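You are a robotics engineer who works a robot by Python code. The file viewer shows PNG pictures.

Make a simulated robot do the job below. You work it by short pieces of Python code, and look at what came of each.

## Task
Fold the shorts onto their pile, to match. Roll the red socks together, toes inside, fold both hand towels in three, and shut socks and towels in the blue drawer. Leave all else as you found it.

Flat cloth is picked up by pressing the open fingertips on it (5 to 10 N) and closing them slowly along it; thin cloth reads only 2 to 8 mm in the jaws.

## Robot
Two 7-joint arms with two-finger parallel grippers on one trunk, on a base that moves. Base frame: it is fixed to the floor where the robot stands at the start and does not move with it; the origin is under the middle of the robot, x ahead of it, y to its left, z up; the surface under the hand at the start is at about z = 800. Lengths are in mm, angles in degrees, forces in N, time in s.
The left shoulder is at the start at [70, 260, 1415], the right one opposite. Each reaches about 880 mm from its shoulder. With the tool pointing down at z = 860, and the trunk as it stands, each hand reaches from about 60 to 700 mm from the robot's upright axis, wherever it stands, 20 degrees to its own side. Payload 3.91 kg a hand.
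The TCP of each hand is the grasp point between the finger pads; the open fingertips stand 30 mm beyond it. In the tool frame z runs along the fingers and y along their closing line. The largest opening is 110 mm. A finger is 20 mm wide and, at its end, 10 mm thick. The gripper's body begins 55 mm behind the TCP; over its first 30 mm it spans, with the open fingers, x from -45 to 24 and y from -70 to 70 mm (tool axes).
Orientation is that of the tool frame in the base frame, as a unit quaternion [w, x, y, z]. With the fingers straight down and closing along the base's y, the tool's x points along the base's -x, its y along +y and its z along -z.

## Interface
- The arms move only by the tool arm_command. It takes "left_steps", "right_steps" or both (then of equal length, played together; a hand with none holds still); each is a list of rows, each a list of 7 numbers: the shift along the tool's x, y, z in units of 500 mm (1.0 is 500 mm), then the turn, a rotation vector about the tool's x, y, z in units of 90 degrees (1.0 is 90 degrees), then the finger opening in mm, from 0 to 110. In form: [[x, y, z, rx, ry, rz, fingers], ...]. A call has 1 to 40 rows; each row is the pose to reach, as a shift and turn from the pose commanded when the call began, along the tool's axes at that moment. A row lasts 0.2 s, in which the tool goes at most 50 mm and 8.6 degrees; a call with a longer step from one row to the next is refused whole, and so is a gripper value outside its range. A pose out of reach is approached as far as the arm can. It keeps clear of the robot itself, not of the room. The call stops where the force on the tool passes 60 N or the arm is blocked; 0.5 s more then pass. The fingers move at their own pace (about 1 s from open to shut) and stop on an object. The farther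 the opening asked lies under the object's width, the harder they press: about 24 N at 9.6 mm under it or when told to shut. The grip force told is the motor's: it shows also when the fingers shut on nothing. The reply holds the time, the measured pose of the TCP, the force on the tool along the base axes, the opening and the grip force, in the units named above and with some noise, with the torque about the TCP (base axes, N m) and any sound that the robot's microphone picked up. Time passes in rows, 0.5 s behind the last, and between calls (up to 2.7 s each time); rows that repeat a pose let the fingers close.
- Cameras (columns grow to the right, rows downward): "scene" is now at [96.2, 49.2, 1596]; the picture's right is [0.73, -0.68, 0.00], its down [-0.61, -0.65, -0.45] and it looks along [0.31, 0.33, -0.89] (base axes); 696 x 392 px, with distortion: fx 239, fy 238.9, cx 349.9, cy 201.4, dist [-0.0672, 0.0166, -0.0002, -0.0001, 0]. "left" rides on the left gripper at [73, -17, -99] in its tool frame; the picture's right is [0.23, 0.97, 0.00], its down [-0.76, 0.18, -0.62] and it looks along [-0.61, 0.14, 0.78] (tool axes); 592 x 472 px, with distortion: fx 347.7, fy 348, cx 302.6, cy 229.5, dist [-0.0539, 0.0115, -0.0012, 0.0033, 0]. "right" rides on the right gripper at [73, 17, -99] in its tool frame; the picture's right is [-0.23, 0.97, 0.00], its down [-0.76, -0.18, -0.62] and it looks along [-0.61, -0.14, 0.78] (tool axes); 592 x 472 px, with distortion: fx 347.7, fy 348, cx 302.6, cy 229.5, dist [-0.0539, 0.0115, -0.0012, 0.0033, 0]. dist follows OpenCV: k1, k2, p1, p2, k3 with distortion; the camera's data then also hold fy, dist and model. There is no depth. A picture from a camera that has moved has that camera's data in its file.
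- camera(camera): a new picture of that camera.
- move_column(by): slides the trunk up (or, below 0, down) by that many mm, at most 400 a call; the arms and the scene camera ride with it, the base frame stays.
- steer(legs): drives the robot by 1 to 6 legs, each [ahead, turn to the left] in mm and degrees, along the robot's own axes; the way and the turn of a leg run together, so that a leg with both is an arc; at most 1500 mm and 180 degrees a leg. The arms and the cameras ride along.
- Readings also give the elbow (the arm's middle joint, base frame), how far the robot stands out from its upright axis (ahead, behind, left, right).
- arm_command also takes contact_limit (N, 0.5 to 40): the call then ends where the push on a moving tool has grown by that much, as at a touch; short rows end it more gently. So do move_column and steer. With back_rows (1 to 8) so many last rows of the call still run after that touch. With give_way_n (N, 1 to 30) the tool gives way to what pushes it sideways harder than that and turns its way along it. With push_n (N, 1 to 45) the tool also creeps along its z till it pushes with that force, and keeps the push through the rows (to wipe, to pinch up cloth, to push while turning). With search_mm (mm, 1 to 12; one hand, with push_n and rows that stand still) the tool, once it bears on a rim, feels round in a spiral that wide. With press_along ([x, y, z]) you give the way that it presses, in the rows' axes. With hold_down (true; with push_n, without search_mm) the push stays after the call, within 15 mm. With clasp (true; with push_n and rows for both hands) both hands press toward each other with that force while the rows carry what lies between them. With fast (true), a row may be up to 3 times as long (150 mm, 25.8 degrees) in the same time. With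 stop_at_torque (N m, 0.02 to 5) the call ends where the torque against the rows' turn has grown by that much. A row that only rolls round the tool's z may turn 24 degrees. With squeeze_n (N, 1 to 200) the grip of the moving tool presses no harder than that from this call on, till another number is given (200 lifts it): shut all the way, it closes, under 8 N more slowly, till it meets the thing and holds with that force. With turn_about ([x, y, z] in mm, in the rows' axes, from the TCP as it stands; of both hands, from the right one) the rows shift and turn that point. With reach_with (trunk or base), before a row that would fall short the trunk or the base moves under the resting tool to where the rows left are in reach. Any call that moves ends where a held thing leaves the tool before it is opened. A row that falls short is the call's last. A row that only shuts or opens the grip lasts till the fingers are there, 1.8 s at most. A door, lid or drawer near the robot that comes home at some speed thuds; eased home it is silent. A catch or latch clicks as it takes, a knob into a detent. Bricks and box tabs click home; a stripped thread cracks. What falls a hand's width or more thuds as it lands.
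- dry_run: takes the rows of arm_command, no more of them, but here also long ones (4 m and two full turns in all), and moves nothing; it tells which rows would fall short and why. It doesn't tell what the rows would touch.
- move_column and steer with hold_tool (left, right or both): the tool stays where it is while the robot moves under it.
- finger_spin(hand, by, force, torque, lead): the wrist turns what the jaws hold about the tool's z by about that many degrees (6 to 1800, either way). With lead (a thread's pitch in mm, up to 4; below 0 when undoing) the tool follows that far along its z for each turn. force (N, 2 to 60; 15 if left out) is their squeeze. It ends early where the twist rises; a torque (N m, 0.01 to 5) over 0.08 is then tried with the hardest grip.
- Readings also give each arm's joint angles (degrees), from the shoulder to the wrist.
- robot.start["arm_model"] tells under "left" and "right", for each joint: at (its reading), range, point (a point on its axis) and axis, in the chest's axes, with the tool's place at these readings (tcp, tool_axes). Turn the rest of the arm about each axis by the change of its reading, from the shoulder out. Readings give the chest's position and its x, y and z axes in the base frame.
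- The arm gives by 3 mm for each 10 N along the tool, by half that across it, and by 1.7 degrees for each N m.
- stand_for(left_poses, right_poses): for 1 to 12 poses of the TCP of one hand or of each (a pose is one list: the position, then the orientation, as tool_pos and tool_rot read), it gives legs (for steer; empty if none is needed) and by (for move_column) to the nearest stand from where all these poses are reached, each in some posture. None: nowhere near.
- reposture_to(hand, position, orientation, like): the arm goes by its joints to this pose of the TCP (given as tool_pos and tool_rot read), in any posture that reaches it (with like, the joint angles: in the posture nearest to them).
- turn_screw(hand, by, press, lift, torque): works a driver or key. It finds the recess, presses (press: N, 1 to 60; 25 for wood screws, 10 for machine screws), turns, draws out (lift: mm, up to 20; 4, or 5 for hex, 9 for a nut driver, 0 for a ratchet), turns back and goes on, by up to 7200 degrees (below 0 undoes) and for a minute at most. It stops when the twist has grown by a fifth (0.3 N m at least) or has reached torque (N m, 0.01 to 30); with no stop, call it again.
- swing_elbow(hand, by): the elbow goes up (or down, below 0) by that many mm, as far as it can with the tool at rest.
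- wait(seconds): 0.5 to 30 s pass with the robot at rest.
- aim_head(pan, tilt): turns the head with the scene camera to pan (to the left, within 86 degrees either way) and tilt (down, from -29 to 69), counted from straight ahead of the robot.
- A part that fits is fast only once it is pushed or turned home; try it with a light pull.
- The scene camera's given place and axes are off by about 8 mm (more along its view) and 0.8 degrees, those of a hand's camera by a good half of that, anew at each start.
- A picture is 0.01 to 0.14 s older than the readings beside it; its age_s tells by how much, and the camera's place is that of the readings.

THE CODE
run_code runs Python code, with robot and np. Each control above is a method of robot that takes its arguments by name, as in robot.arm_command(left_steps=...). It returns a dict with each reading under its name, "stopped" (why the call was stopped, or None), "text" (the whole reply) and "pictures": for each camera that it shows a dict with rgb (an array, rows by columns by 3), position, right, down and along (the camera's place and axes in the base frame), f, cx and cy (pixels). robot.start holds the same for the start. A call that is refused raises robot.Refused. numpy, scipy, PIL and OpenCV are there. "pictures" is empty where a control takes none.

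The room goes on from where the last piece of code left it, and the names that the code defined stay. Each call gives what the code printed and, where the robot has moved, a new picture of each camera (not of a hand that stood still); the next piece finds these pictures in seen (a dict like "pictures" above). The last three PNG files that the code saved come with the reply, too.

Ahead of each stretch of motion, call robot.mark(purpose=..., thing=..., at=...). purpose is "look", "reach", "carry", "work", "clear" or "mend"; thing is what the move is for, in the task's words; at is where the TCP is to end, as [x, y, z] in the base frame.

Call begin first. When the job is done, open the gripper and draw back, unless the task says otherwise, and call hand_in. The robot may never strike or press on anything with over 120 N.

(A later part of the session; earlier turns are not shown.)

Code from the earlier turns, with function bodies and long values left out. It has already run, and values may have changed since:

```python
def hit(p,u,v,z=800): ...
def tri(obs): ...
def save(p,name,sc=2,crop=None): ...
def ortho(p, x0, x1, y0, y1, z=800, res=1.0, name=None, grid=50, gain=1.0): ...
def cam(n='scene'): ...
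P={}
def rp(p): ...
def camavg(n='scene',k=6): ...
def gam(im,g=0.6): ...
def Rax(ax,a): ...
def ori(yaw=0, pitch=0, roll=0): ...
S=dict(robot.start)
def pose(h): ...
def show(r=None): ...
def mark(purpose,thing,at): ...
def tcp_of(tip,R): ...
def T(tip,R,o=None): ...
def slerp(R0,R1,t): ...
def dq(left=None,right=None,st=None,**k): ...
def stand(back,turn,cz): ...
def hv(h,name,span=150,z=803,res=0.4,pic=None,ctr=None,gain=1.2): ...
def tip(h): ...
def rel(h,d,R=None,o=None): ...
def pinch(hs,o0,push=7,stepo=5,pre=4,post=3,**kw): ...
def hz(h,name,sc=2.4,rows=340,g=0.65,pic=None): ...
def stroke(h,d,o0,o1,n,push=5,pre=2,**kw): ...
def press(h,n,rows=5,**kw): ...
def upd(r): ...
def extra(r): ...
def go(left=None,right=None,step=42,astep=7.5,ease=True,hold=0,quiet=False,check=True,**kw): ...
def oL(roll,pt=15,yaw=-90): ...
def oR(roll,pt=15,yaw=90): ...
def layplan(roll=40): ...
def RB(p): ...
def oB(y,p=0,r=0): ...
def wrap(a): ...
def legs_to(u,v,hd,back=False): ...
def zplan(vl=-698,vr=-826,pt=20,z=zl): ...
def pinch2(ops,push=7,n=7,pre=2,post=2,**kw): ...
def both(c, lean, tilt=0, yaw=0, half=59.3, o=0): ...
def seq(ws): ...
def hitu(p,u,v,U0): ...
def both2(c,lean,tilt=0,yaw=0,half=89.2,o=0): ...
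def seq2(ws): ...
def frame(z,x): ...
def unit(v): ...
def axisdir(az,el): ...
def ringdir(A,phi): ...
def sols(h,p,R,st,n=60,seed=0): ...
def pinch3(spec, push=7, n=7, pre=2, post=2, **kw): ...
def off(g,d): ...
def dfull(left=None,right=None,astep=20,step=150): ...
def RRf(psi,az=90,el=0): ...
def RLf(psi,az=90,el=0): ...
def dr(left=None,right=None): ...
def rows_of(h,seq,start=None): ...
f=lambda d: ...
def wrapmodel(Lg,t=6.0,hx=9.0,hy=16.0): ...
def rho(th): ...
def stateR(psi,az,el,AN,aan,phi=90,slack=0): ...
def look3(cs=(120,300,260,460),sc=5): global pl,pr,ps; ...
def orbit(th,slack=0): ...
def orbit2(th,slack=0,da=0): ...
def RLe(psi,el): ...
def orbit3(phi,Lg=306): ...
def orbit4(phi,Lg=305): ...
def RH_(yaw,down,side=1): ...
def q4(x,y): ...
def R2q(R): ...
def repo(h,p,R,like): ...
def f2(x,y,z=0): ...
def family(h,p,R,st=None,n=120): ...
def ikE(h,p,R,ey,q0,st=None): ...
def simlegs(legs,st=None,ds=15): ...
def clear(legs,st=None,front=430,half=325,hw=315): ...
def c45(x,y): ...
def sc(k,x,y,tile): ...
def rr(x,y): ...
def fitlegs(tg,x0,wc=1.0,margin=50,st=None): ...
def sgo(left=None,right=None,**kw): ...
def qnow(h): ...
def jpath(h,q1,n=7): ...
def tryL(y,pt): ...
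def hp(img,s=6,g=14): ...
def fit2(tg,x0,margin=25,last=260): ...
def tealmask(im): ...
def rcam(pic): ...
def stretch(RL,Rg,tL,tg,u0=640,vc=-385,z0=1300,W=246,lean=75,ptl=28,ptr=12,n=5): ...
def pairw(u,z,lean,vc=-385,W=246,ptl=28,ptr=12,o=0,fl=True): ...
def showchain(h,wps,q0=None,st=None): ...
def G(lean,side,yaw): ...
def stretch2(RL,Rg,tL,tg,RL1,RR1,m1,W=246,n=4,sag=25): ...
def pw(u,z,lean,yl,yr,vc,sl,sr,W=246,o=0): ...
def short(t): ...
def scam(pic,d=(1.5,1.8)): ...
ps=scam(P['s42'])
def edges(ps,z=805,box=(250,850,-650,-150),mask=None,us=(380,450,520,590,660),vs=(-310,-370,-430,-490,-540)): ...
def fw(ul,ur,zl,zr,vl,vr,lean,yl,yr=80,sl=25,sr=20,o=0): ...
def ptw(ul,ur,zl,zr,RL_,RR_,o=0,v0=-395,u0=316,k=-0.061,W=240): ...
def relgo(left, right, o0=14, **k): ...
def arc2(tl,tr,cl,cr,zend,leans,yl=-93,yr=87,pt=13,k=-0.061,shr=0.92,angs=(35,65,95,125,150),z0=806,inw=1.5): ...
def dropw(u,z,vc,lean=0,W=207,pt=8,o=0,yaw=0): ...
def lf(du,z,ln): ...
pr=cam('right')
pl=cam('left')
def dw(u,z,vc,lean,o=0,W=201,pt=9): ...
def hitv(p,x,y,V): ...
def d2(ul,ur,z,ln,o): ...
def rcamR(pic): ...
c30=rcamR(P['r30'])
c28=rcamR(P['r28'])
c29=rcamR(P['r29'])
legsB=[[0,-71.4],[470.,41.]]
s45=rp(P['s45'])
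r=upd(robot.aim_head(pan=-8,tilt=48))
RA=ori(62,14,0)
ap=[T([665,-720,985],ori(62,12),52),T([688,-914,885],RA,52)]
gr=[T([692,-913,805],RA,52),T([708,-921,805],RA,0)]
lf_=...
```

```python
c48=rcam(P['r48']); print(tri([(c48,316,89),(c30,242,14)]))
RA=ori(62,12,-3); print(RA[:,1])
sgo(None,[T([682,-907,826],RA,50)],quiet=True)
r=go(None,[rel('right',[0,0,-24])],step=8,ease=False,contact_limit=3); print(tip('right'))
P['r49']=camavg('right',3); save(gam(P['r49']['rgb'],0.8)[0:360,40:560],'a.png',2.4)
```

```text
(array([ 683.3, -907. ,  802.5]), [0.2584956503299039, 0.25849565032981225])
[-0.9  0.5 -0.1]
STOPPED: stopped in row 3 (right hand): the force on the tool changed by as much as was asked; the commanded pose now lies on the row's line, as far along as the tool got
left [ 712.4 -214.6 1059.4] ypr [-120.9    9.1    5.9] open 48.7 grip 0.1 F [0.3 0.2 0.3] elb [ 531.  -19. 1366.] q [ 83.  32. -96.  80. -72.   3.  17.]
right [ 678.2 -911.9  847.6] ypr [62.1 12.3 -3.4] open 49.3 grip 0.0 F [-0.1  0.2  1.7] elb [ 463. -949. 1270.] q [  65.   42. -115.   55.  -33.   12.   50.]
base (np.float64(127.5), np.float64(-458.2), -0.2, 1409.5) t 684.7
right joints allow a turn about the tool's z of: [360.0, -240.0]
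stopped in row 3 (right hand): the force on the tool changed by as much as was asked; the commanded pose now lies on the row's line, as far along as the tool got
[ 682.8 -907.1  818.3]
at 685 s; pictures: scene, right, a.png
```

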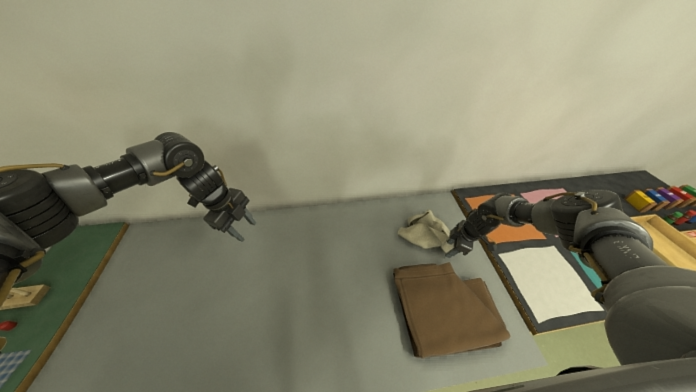

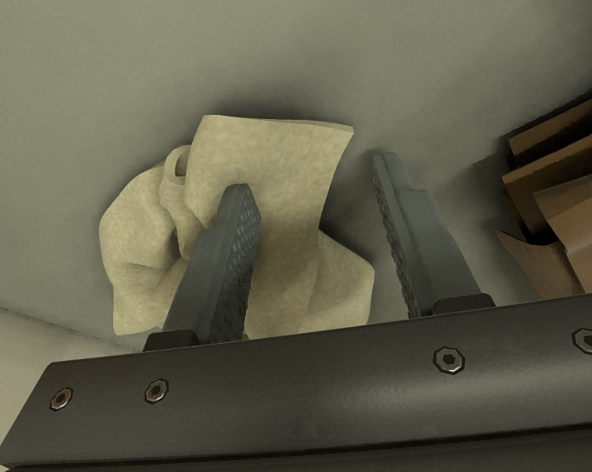

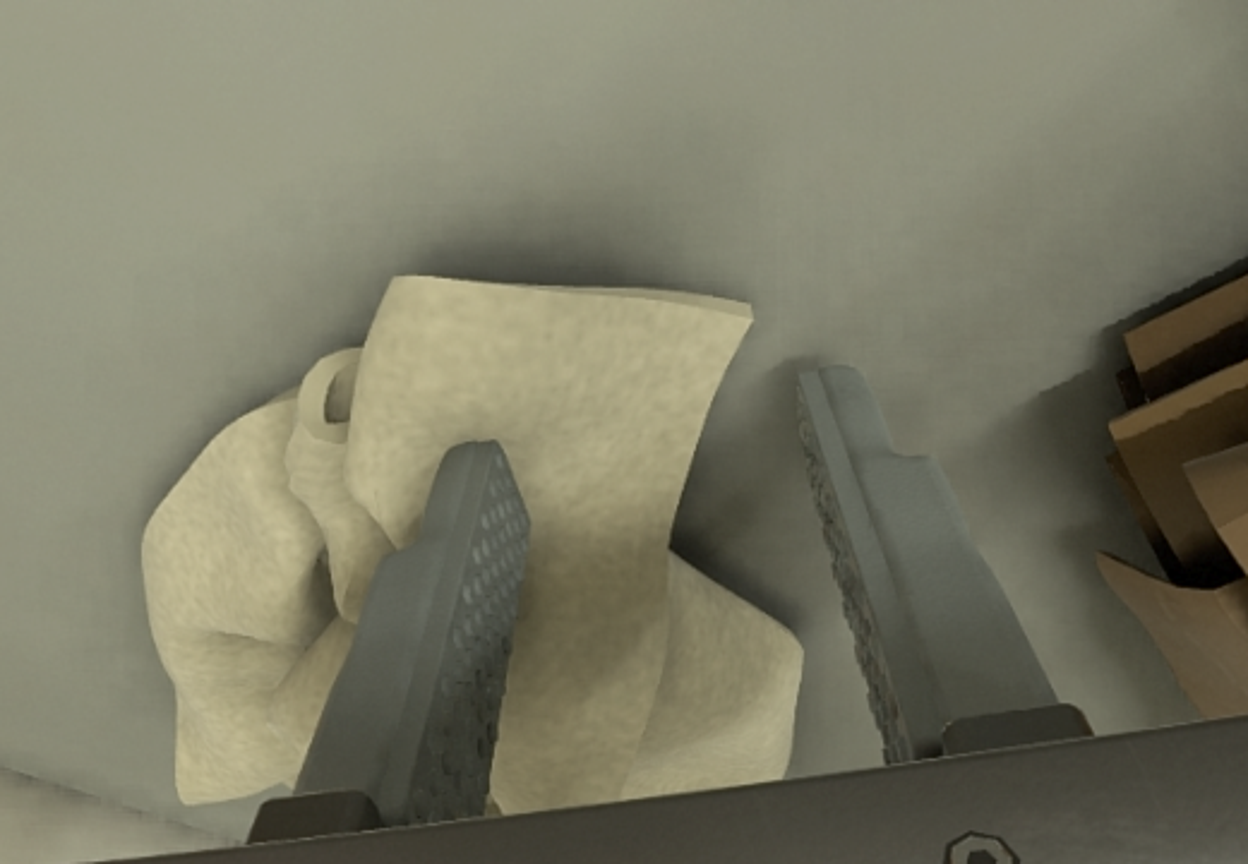

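```python
def scoop(h,sgn,o0,dtilt,push,n=7,oend=4,pre=2):
    # sgn: +1 if the inner finger is on the tool's +y side; the inner fingertip stays, the outer one dips by dtilt and closes
    p0,R0=pose(h); piv=p0+R0@np.array([0,sgn*o0/2,30.]); R1=R0@Rax([1,0,0],sgn*dtilt)
    sq=[]
    for f in np.linspace(0,1,pre+1)[1:]:
        Rf=slerp(R0,R1,f); sq.append((piv-Rf@np.array([0,sgn*o0/2,30.]),Rf,o0))
    for f in np.linspace(0,1,n+1)[1:]:
        o=o0*(1-f); sq.append((piv-R1@np.array([0,sgn*max(o,oend)/2,30.]),R1,o))
    sq+=[sq[-1]]*2
    return sq
sq=scoop('right',-1,50,7,4); p1,R1,_=sq[1]; print('outer tip',p1+R1@[0,25,30],'inner',p1+R1@[0,-25,30])
al=pose('right')[1].T@np.array([0,0,-1.])
if (p1+R1@[0,25,30])[2]<(p1+R1@[0,-25,30])[2]-6:
    r=upd(robot.arm_command(right_steps=rows_of('right',sq),push_n=4,press_along=[float(x) for x in al])); S['right_cmd_open']=0; show(r); print(tip('right'))
    P['r50']=camavg('right',3); save(gam(P['r50']['rgb'],0.8)[0:360,40:560],'a.png',2.4)
```

```text
outer tip [ 660.3 -896.3  822.9] inner [ 704.7 -919.   819.8]
at 685 s; pictures: none, as the robot has not moved
```

```python
sq=scoop('right',-1,50,-8,4); p1,R1,_=sq[1]; print('outer tip',p1+R1@[0,25,30],'inner',p1+R1@[0,-25,30])
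t=robot.dry_run(right_steps=rows_of('right',sq))['text']; print(t[:100])
if (p1+R1@[0,25,30])[2]<(p1+R1@[0,-25,30])[2]-6 and t.startswith('every'):
    r=upd(robot.arm_command(right_steps=rows_of('right',sq),push_n=4,press_along=[float(x) for x in al])); S['right_cmd_open']=0; show(r); print(tip('right'))
    P['r50']=camavg('right',3); save(gam(P['r50']['rgb'],0.8)[0:360,40:560],'a.png',2.4)
```

```text
outer tip [ 662.3 -894.2  810.1] inner [ 704.7 -919.   819.8]
every row is in reach
left [ 712.3 -214.5 1059.5] ypr [-120.9    9.1    5.9] open 48.7 grip 0.0 F [0.3 0.4 0.2] elb [ 531.  -18. 1366.] q [ 83.  32. -96.  80. -72.   3.  17.]
right [ 694.3 -921.1  844.1] ypr [ 61.7  12.  -11.3] open 0.0 grip 18.5 F [ 0.7  0.2 -0.2] elb [ 454. -955. 1265.] q [  63.   43. -113.   57.  -28.    3.   50.]
base (np.float64(127.5), np.float64(-458.2), -0.2, 1409.6) t 687.3
left_mean force: [0.17, 0.27, 0.23]
right_mean force: [0.47, 0.41, -0.19]
right joints allow a turn about the tool's z of: [360.0, -240.0]
[ 702.4 -918.5  815.3]
at 687 s; pictures: scene, right, a.png
```

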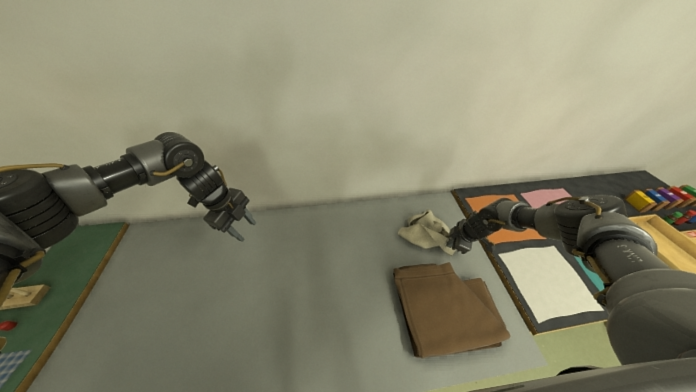

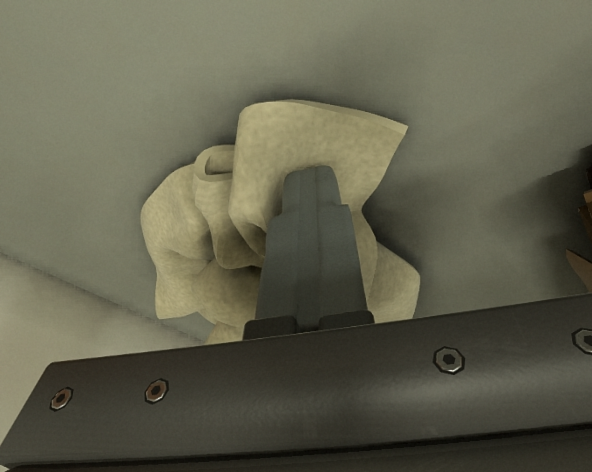

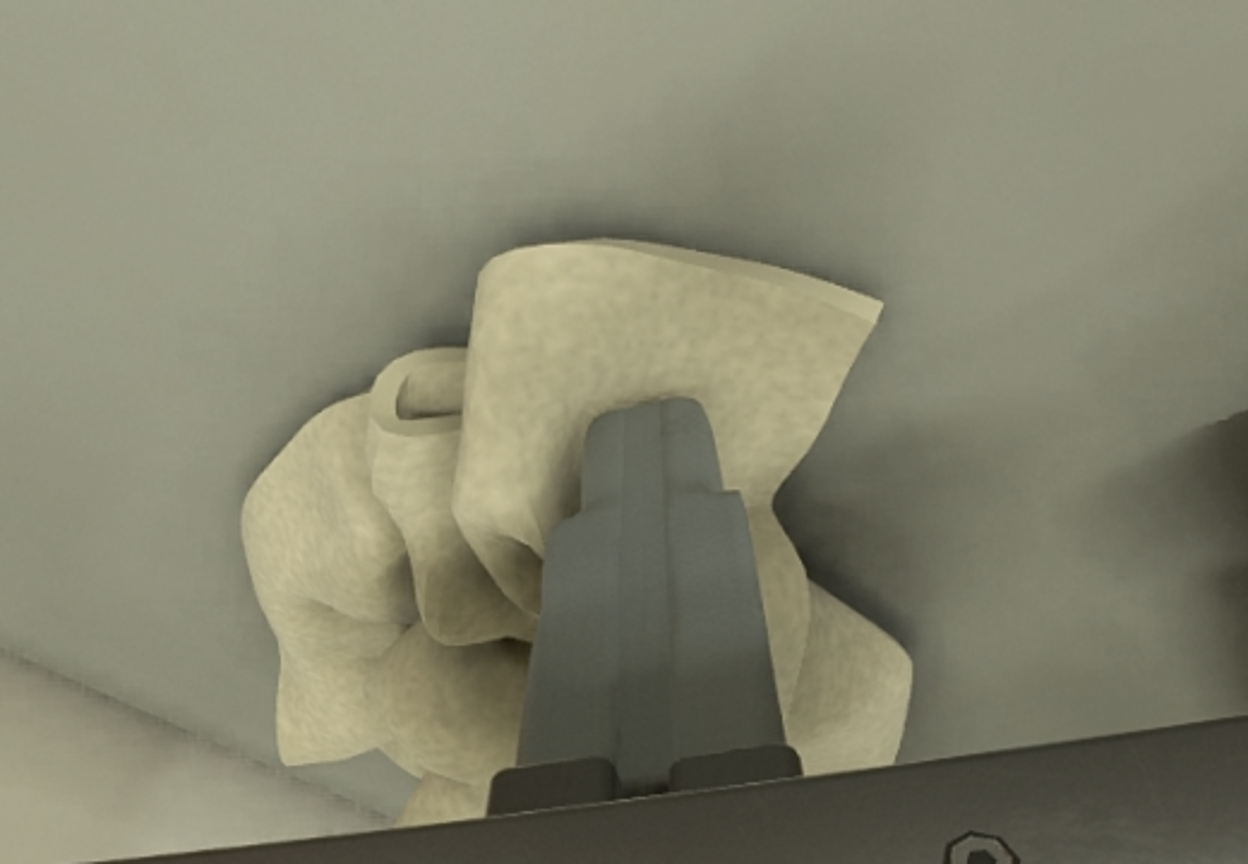

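```python
c50=rcam(P['r50']); c49=rcam(P['r49'])
for z in(804,810,816): print(z,hit(c50,408,127,z).round(),hit(c50,362,207,z).round(),hit(c50,290,101,z).round(),'|49',hit(c49,353,131,z).round())
s=camavg('scene',6); save(gam(s['rgb'],0.9)[205:265,392:482],'b.png',12)
ortho(c50,630,760,-980,-850,z=808,res=0.15,name='a.png',grid=10,gain=1.1)
```

```text
804 [ 661. -915.  804.] [ 700. -888.  804.] [ 688. -950.  804.] |49 [ 660. -911.  804.]
810 [ 659. -919.  810.] [ 696. -894.  810.] [ 684. -952.  810.] |49 [ 658. -915.  810.]
816 [ 657. -923.  816.] [ 692. -899.  816.] [ 681. -954.  816.] |49 [ 656. -918.  816.]
at 687 s; pictures: b.png, a.png
```

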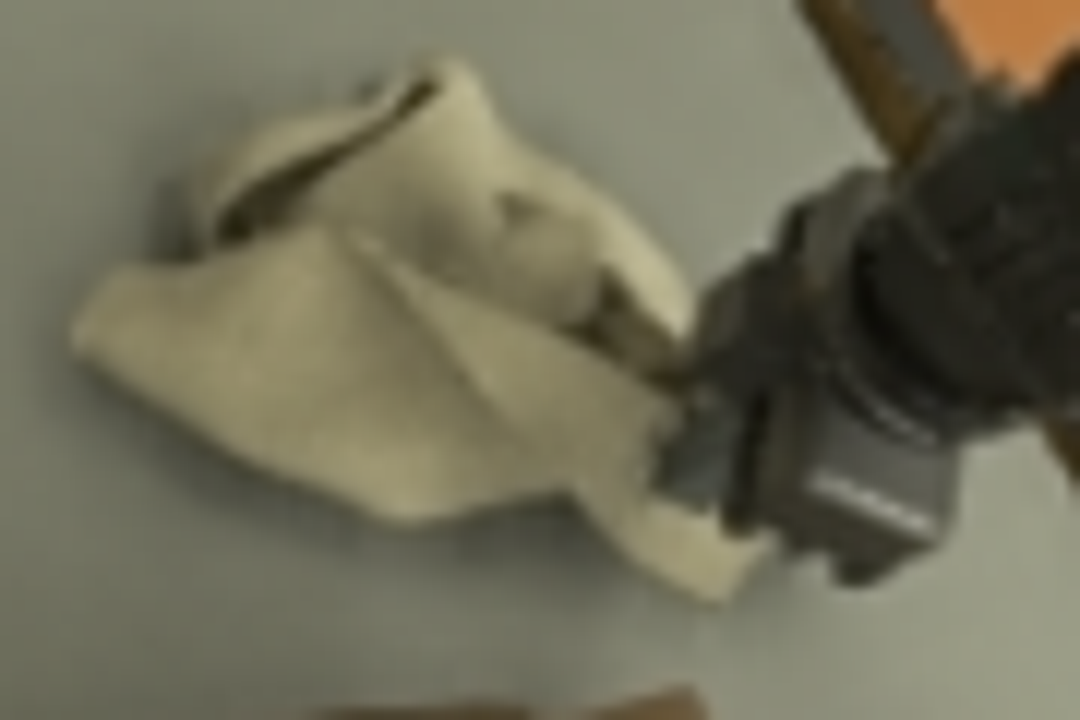

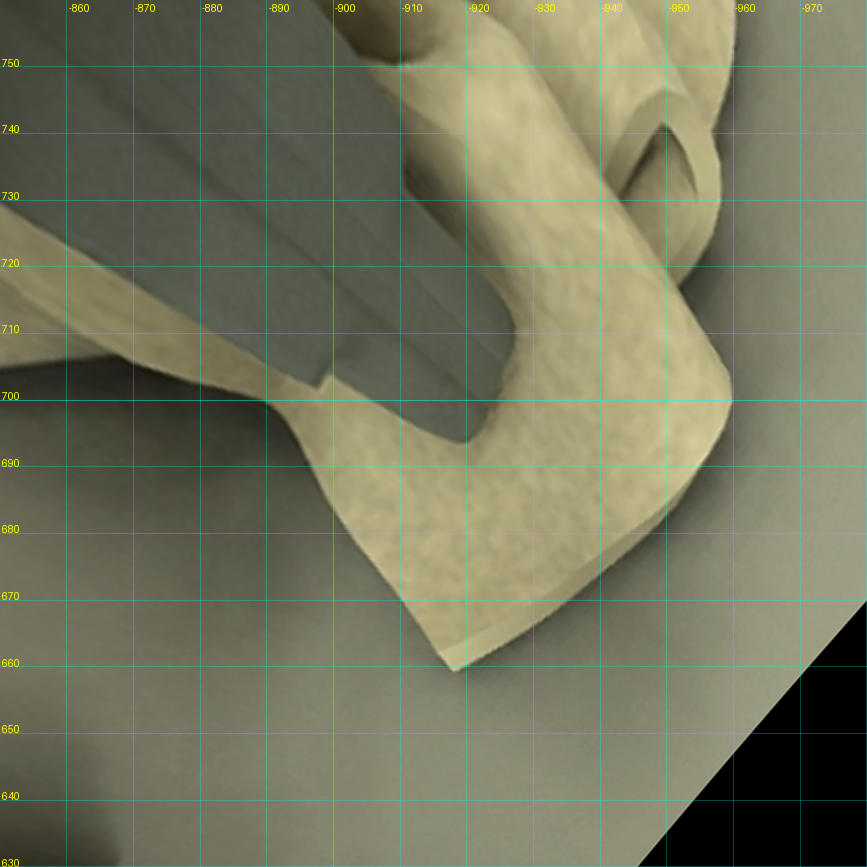

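```python
RA=ori(80,12,-4)
mark('mend','hand towels',tcp_of([667,-917,804],RA))
sgo(None,[T([690,-918,826],ori(68,12,-8),20),T([667,-917,820],RA,46)],step=14,quiet=True)
r=go(None,[rel('right',[0,0,-20])],step=7,ease=False,contact_limit=3.5); print(tip('right'))
P['r51']=camavg('right',3); save(gam(P['r51']['rgb'],0.8)[0:360,40:560],'a.png',2.4)
```

```text
STOPPED: stopped in row 3 (right hand): the force on the tool changed by as much as was asked; the commanded pose now lies on the row's line, as far along as the tool got
left [ 712.2 -214.5 1059.5] ypr [-120.9    9.1    5.9] open 48.7 grip 0.1 F [0.3 0.3 0.3] elb [ 531.  -19. 1366.] q [ 83.  32. -96.  80. -72.   3.  17.]
right [ 664.6 -922.9  833.8] ypr [80.1 12.2 -3.9] open 45.6 grip 0.0 F [0.2 0.9 1.7] elb [ 464. -942. 1261.] q [  64.   41. -119.   50.  -31.   19.   33.]
base (np.float64(127.5), np.float64(-458.2), -0.2, 1409.5) t 690.2
right joints allow a turn about the tool's z of: [360.0, -220.0]
stopped in row 3 (right hand): the force on the tool changed by as much as was asked; the commanded pose now lies on the row's line, as far along as the tool got
[ 667.8 -917.   804.5]
at 690 s; pictures: scene, right, a.png
```

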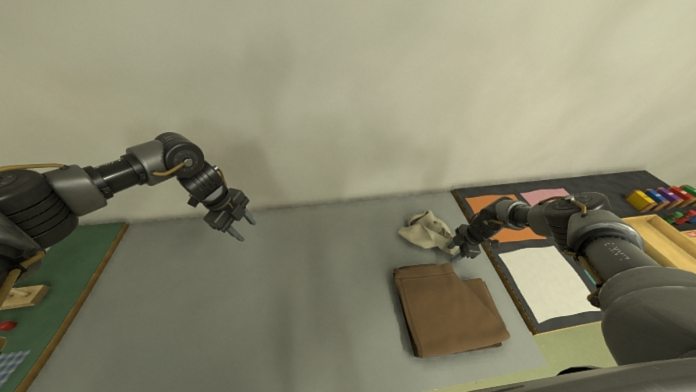

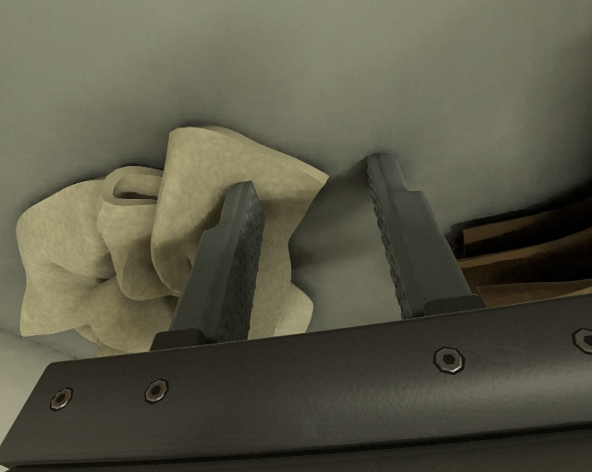

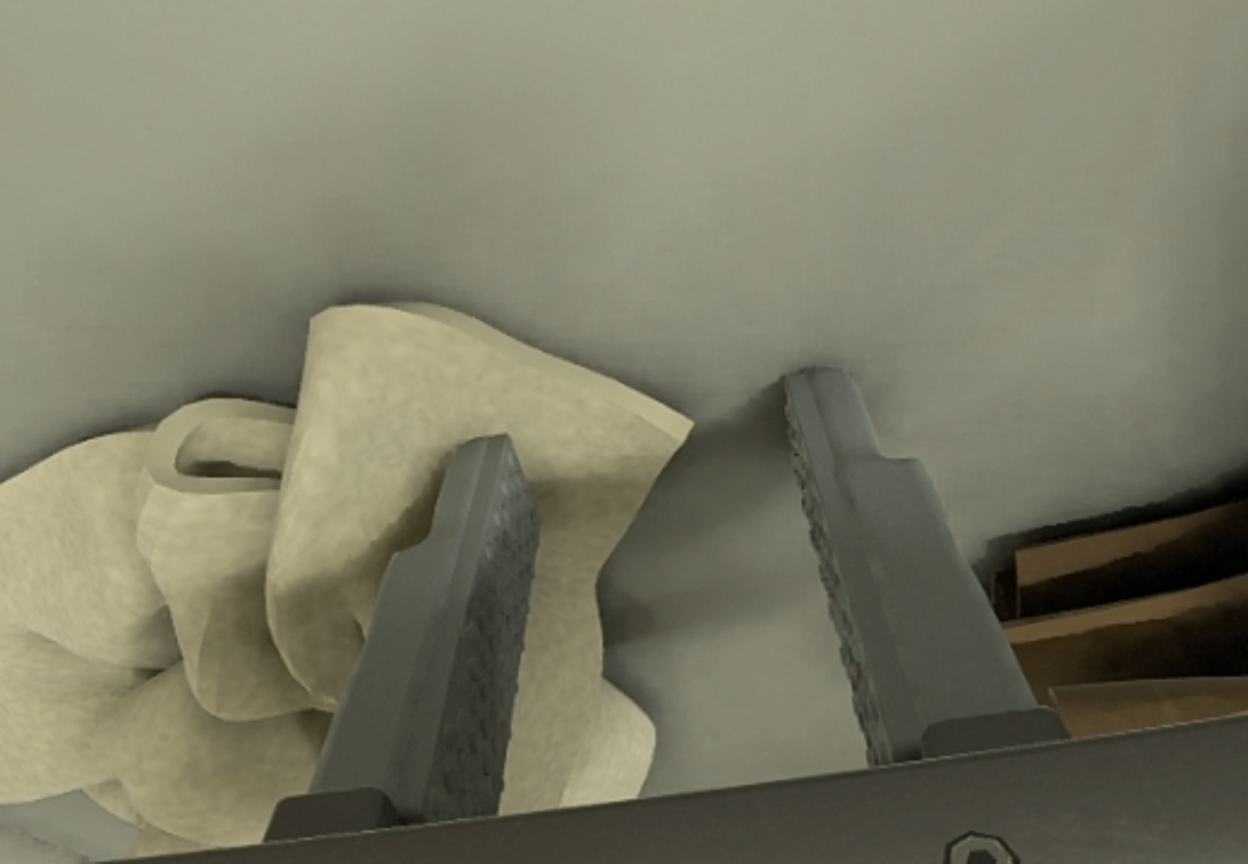

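```python
r=pinch3({'right':(46,0,[20,-3.5,0])},push=6,n=7,pre=3,post=2)
P['r52']=camavg('right',3); save(gam(P['r52']['rgb'],0.8)[0:360,40:560],'a.png',2.4)
```

```text
left [ 711.6 -214.2 1059.8] ypr [-120.9    9.     6. ] open 48.7 grip 0.1 F [0.3 0.3 0.2] elb [ 531.  -19. 1366.] q [ 83.  32. -96.  80. -72.   3.  17.]
right [ 684.1 -926.   834. ] ypr [80.1 12.  -4.1] open 2.7 grip 19.5 F [-1.   0.4  4.9] elb [ 475. -921. 1252.] q [  63.   37. -120.   41.  -31.   24.   32.]
base (np.float64(127.5), np.float64(-458.2), -0.2, 1409.6) t 693.0
left_mean force: [0.21, 0.36, 0.26]
right_mean force: [-1.49, -0.37, 6.56]
right joints allow a turn about the tool's z of: [180.0, -220.0]
[array([ 687.2, -920.2,  804.7])]
at 693 s; pictures: scene, right, a.png
```

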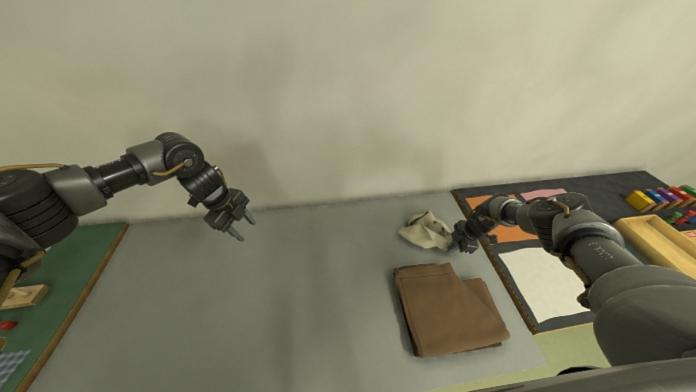

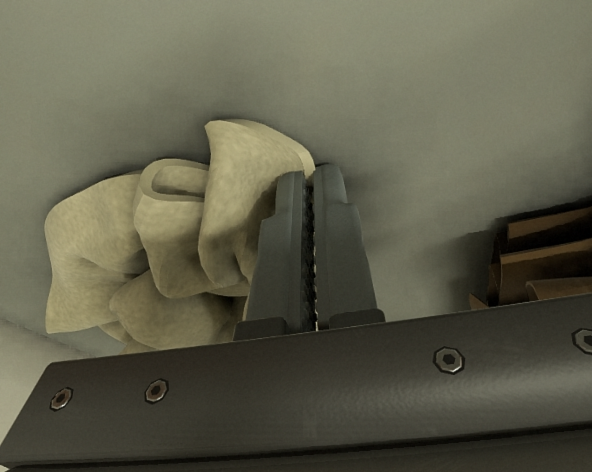

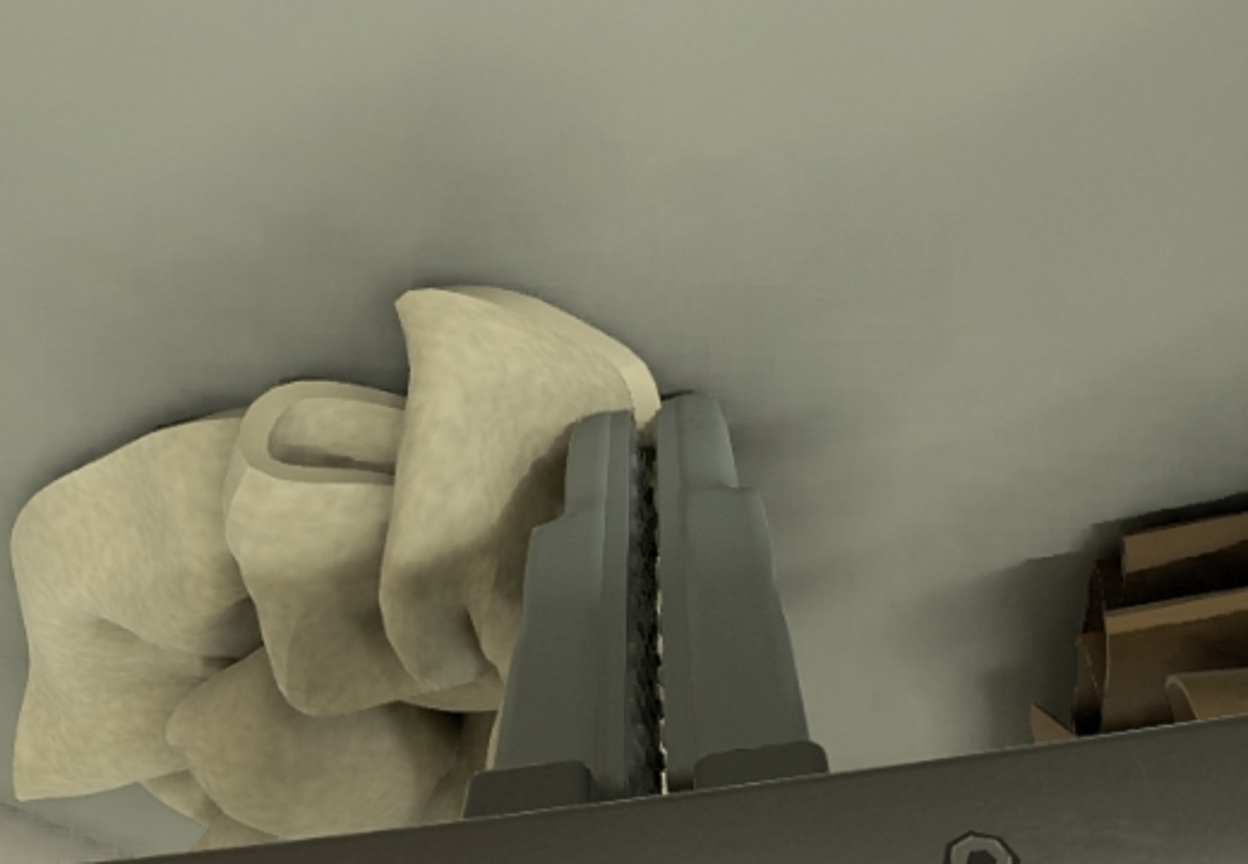

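```python
lf_=[T([705,-912,860],ori(78,18),0),T([752,-875,1000],ori(76,36),0),T([775,-850,1200],ori(78,56),0),T([765,-800,1385],ori(80,68),0),T([715,-620,1410],ori(84,70),0),T([650,-490,1405],ori(88,70),0)]
mark('carry','hand towels',lf_[-1][0])
sgo(None,lf_,step=34)
ims=[]
for k in range(16):
    p=cam('scene')
    if k>11: ims.append(gam(p['rgb'],0.9)[80:320,260:400])
save(np.hstack(ims),'a.png',3); P['s53']=p
```

```text
left [ 712.6 -214.7 1059.4] ypr [-120.9    9.1    5.9] open 48.7 grip 0.1 F [0.2 0.3 0.1] elb [ 531.  -19. 1366.] q [ 83.  32. -96.  80. -72.   3.  17.]
right [ 650.1 -520.  1413.3] ypr [87.7 70.2  0.3] open 2.6 grip 18.8 F [-1.2 -0.5 -1.9] elb [ 499. -946. 1409.] q [ 87.  42. -64. 108. -43.  24.  87.]
base (np.float64(127.5), np.float64(-458.2), -0.2, 1409.6) t 699.2
right joints allow a turn about the tool's z of: [90.0, -270.0]
at 706 s; pictures: scene, right, a.png
```

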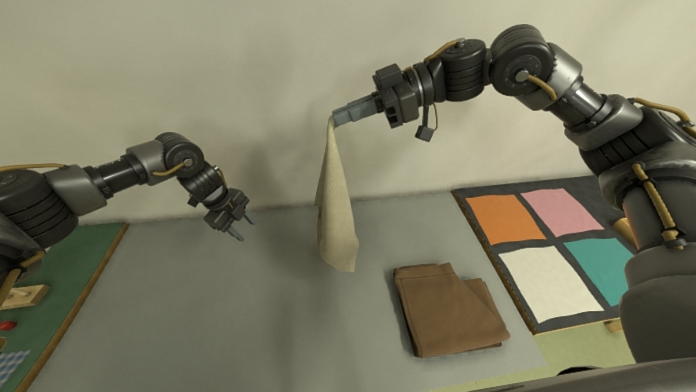

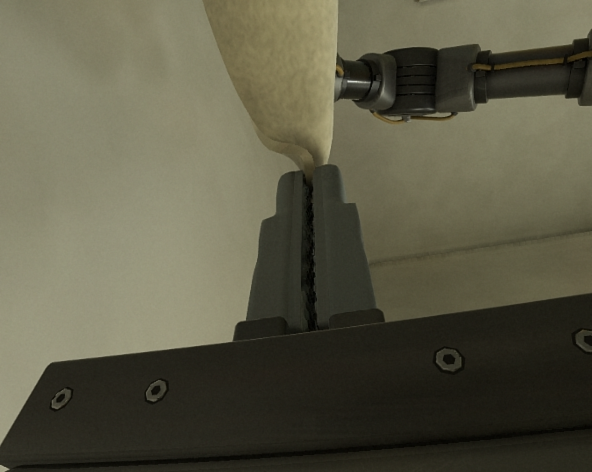

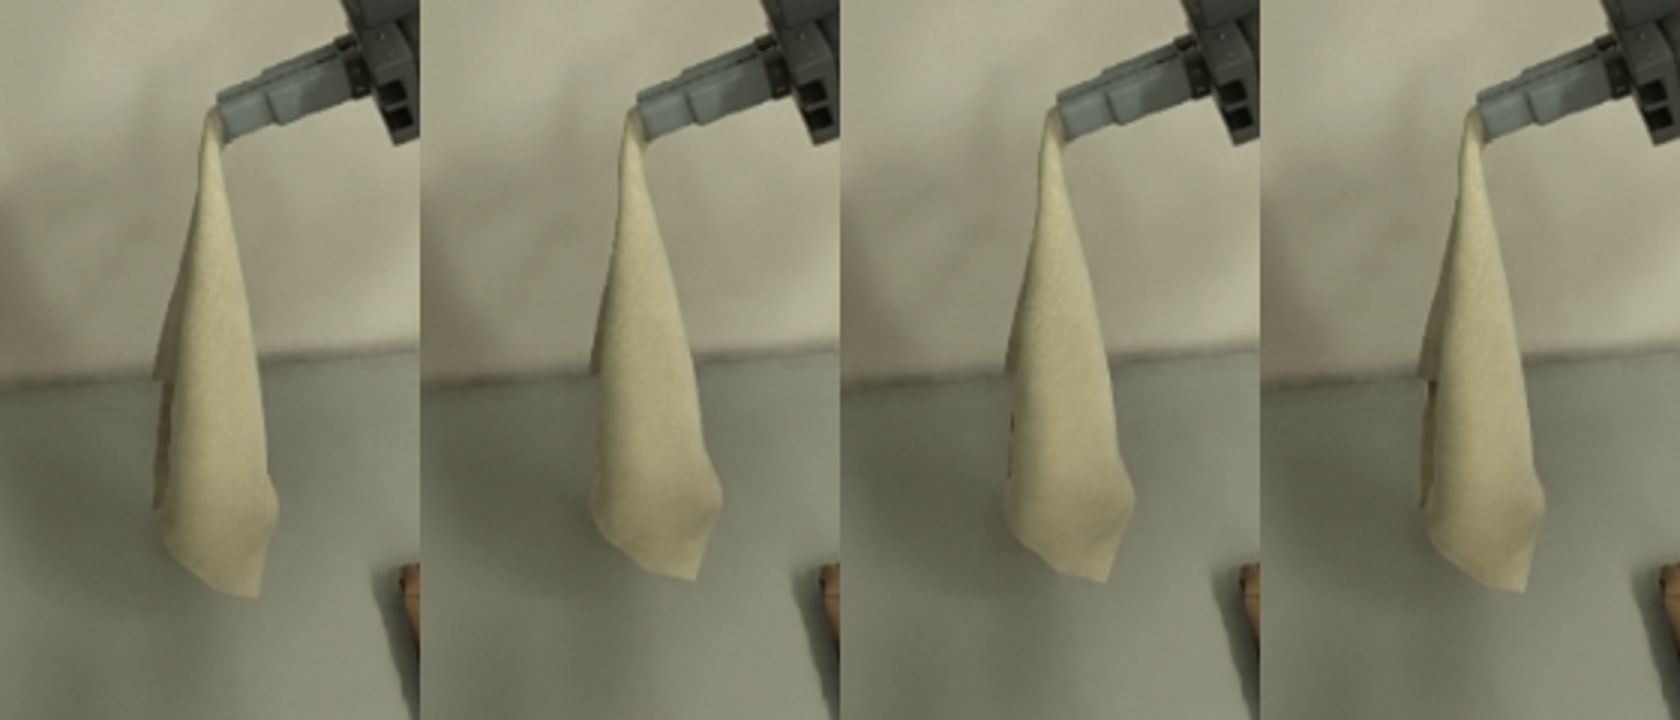

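```python
w=[([700,-255,1090],ori(-105,45),50),([675,-315,1130],ori(-92,88),50)]
mark('reach','hand towels',[675,-430,1140])
sgo(w,None)
for k in range(6): p=cam('left')
P['l54']=p; P['s54']=cam('scene')
save(gam(P['l54']['rgb'],0.9),'a.png',2); save(gam(P['s54']['rgb'],0.9)[100:300,230:400],'b.png',5)
```

```text
left [ 674.8 -314.8 1129.9] ypr [-97.   88.2   4.9] open 48.7 grip 0.1 F [-0.1  0.1  0.4] elb [ 438.   19. 1208.] q [ 46.  38. -54.  78. -47.  47.  33.]
right [ 649.9 -520.  1413.8] ypr [87.7 70.2  0.3] open 2.6 grip 19.2 F [-0.8 -0.2 -2.1] elb [ 499. -947. 1409.] q [ 87.  42. -64. 108. -43.  24.  87.]
base (np.float64(127.5), np.float64(-458.2), -0.2, 1409.6) t 709.4
left joints allow a turn about the tool's z of: [270.0, -150.0]
at 712 s; pictures: scene, left, a.png, b.png
```

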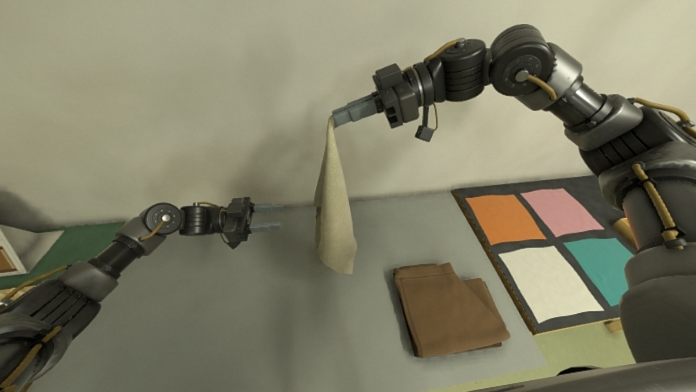

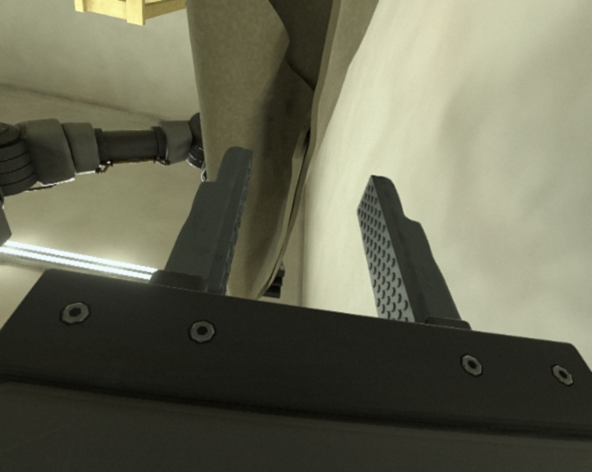

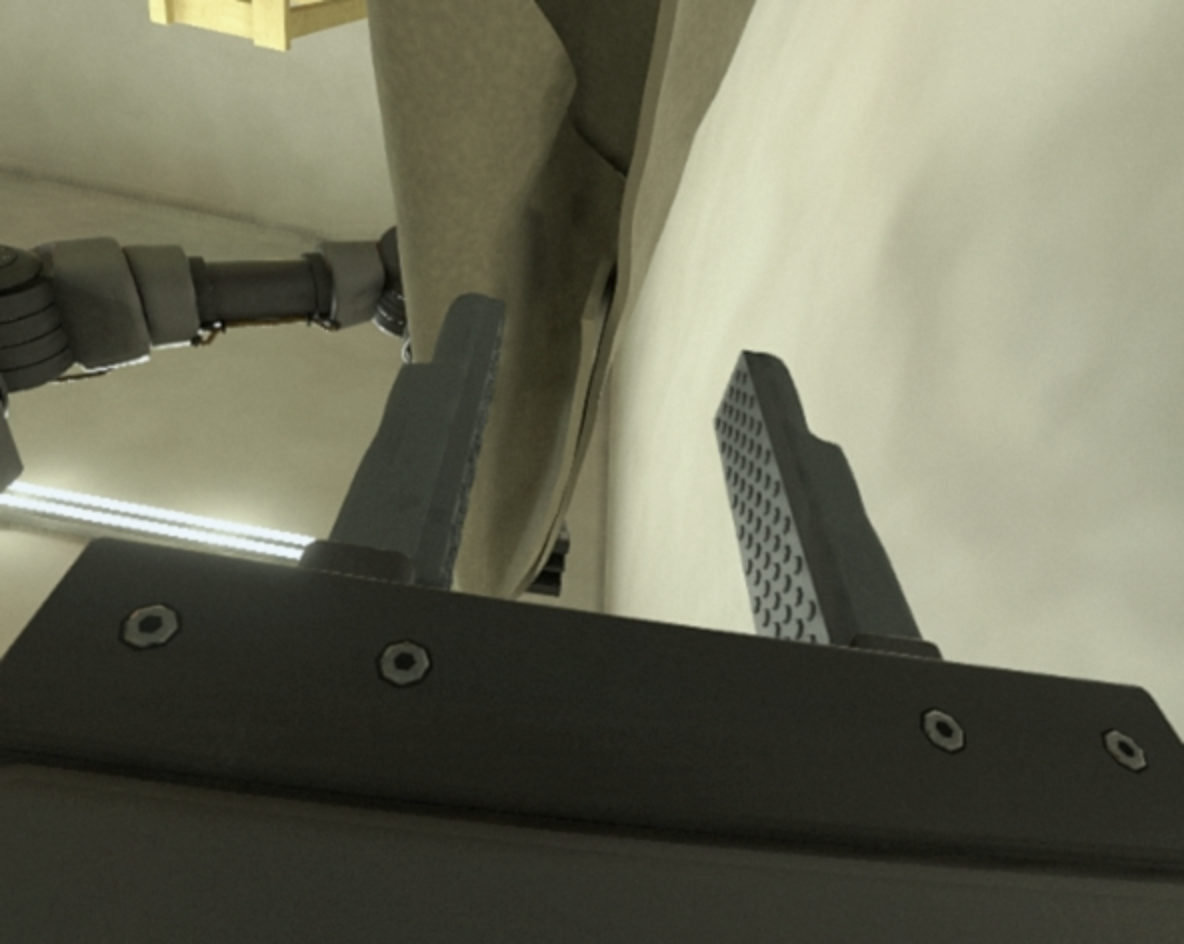

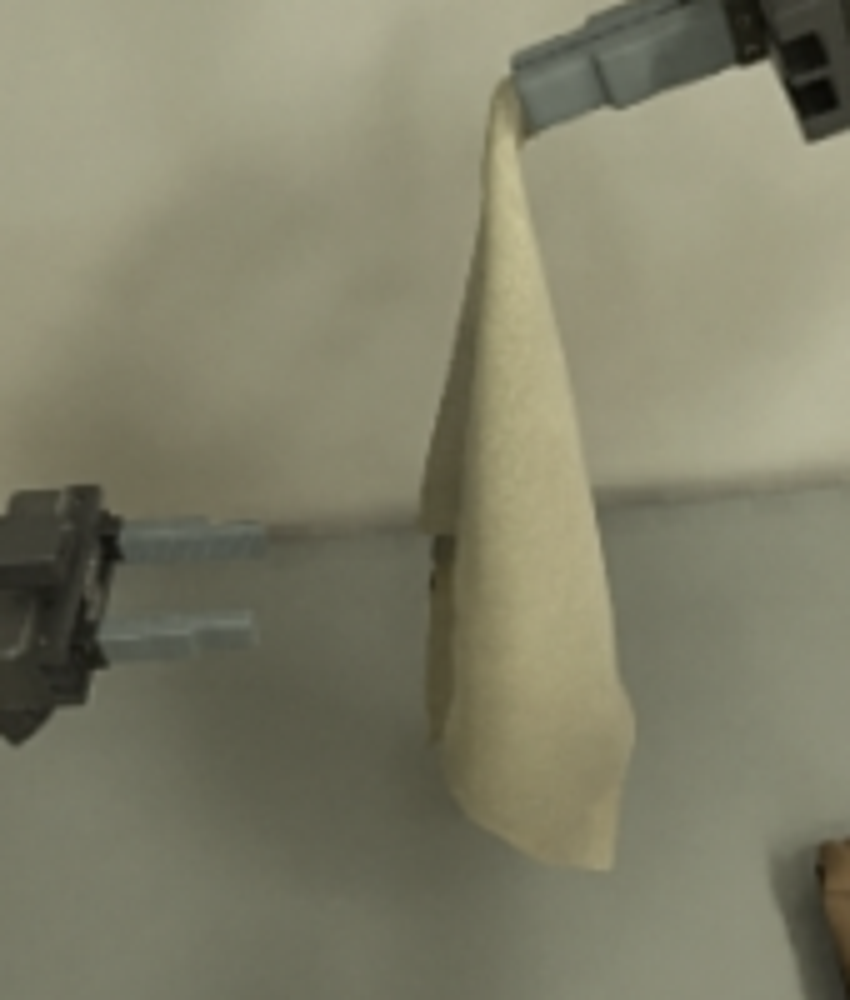

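```python
for k in range(30): p=cam('scene')
ims=[]
for k in range(4):
    p=cam('left'); ims.append(gam(p['rgb'],0.7)[0:310,200:400])
save(np.hstack(ims),'a.png',2.2)
P['l54']=camavg('left',4); P['s54']=camavg('scene',4)
save(gam(P['l54']['rgb'],0.7)[40:310,220:380],'b.png',5); save(gam(P['s54']['rgb'],0.9)[150:270,290:370],'c.png',10)
```

```text
at 712 s; pictures: a.png, b.png, c.png
```

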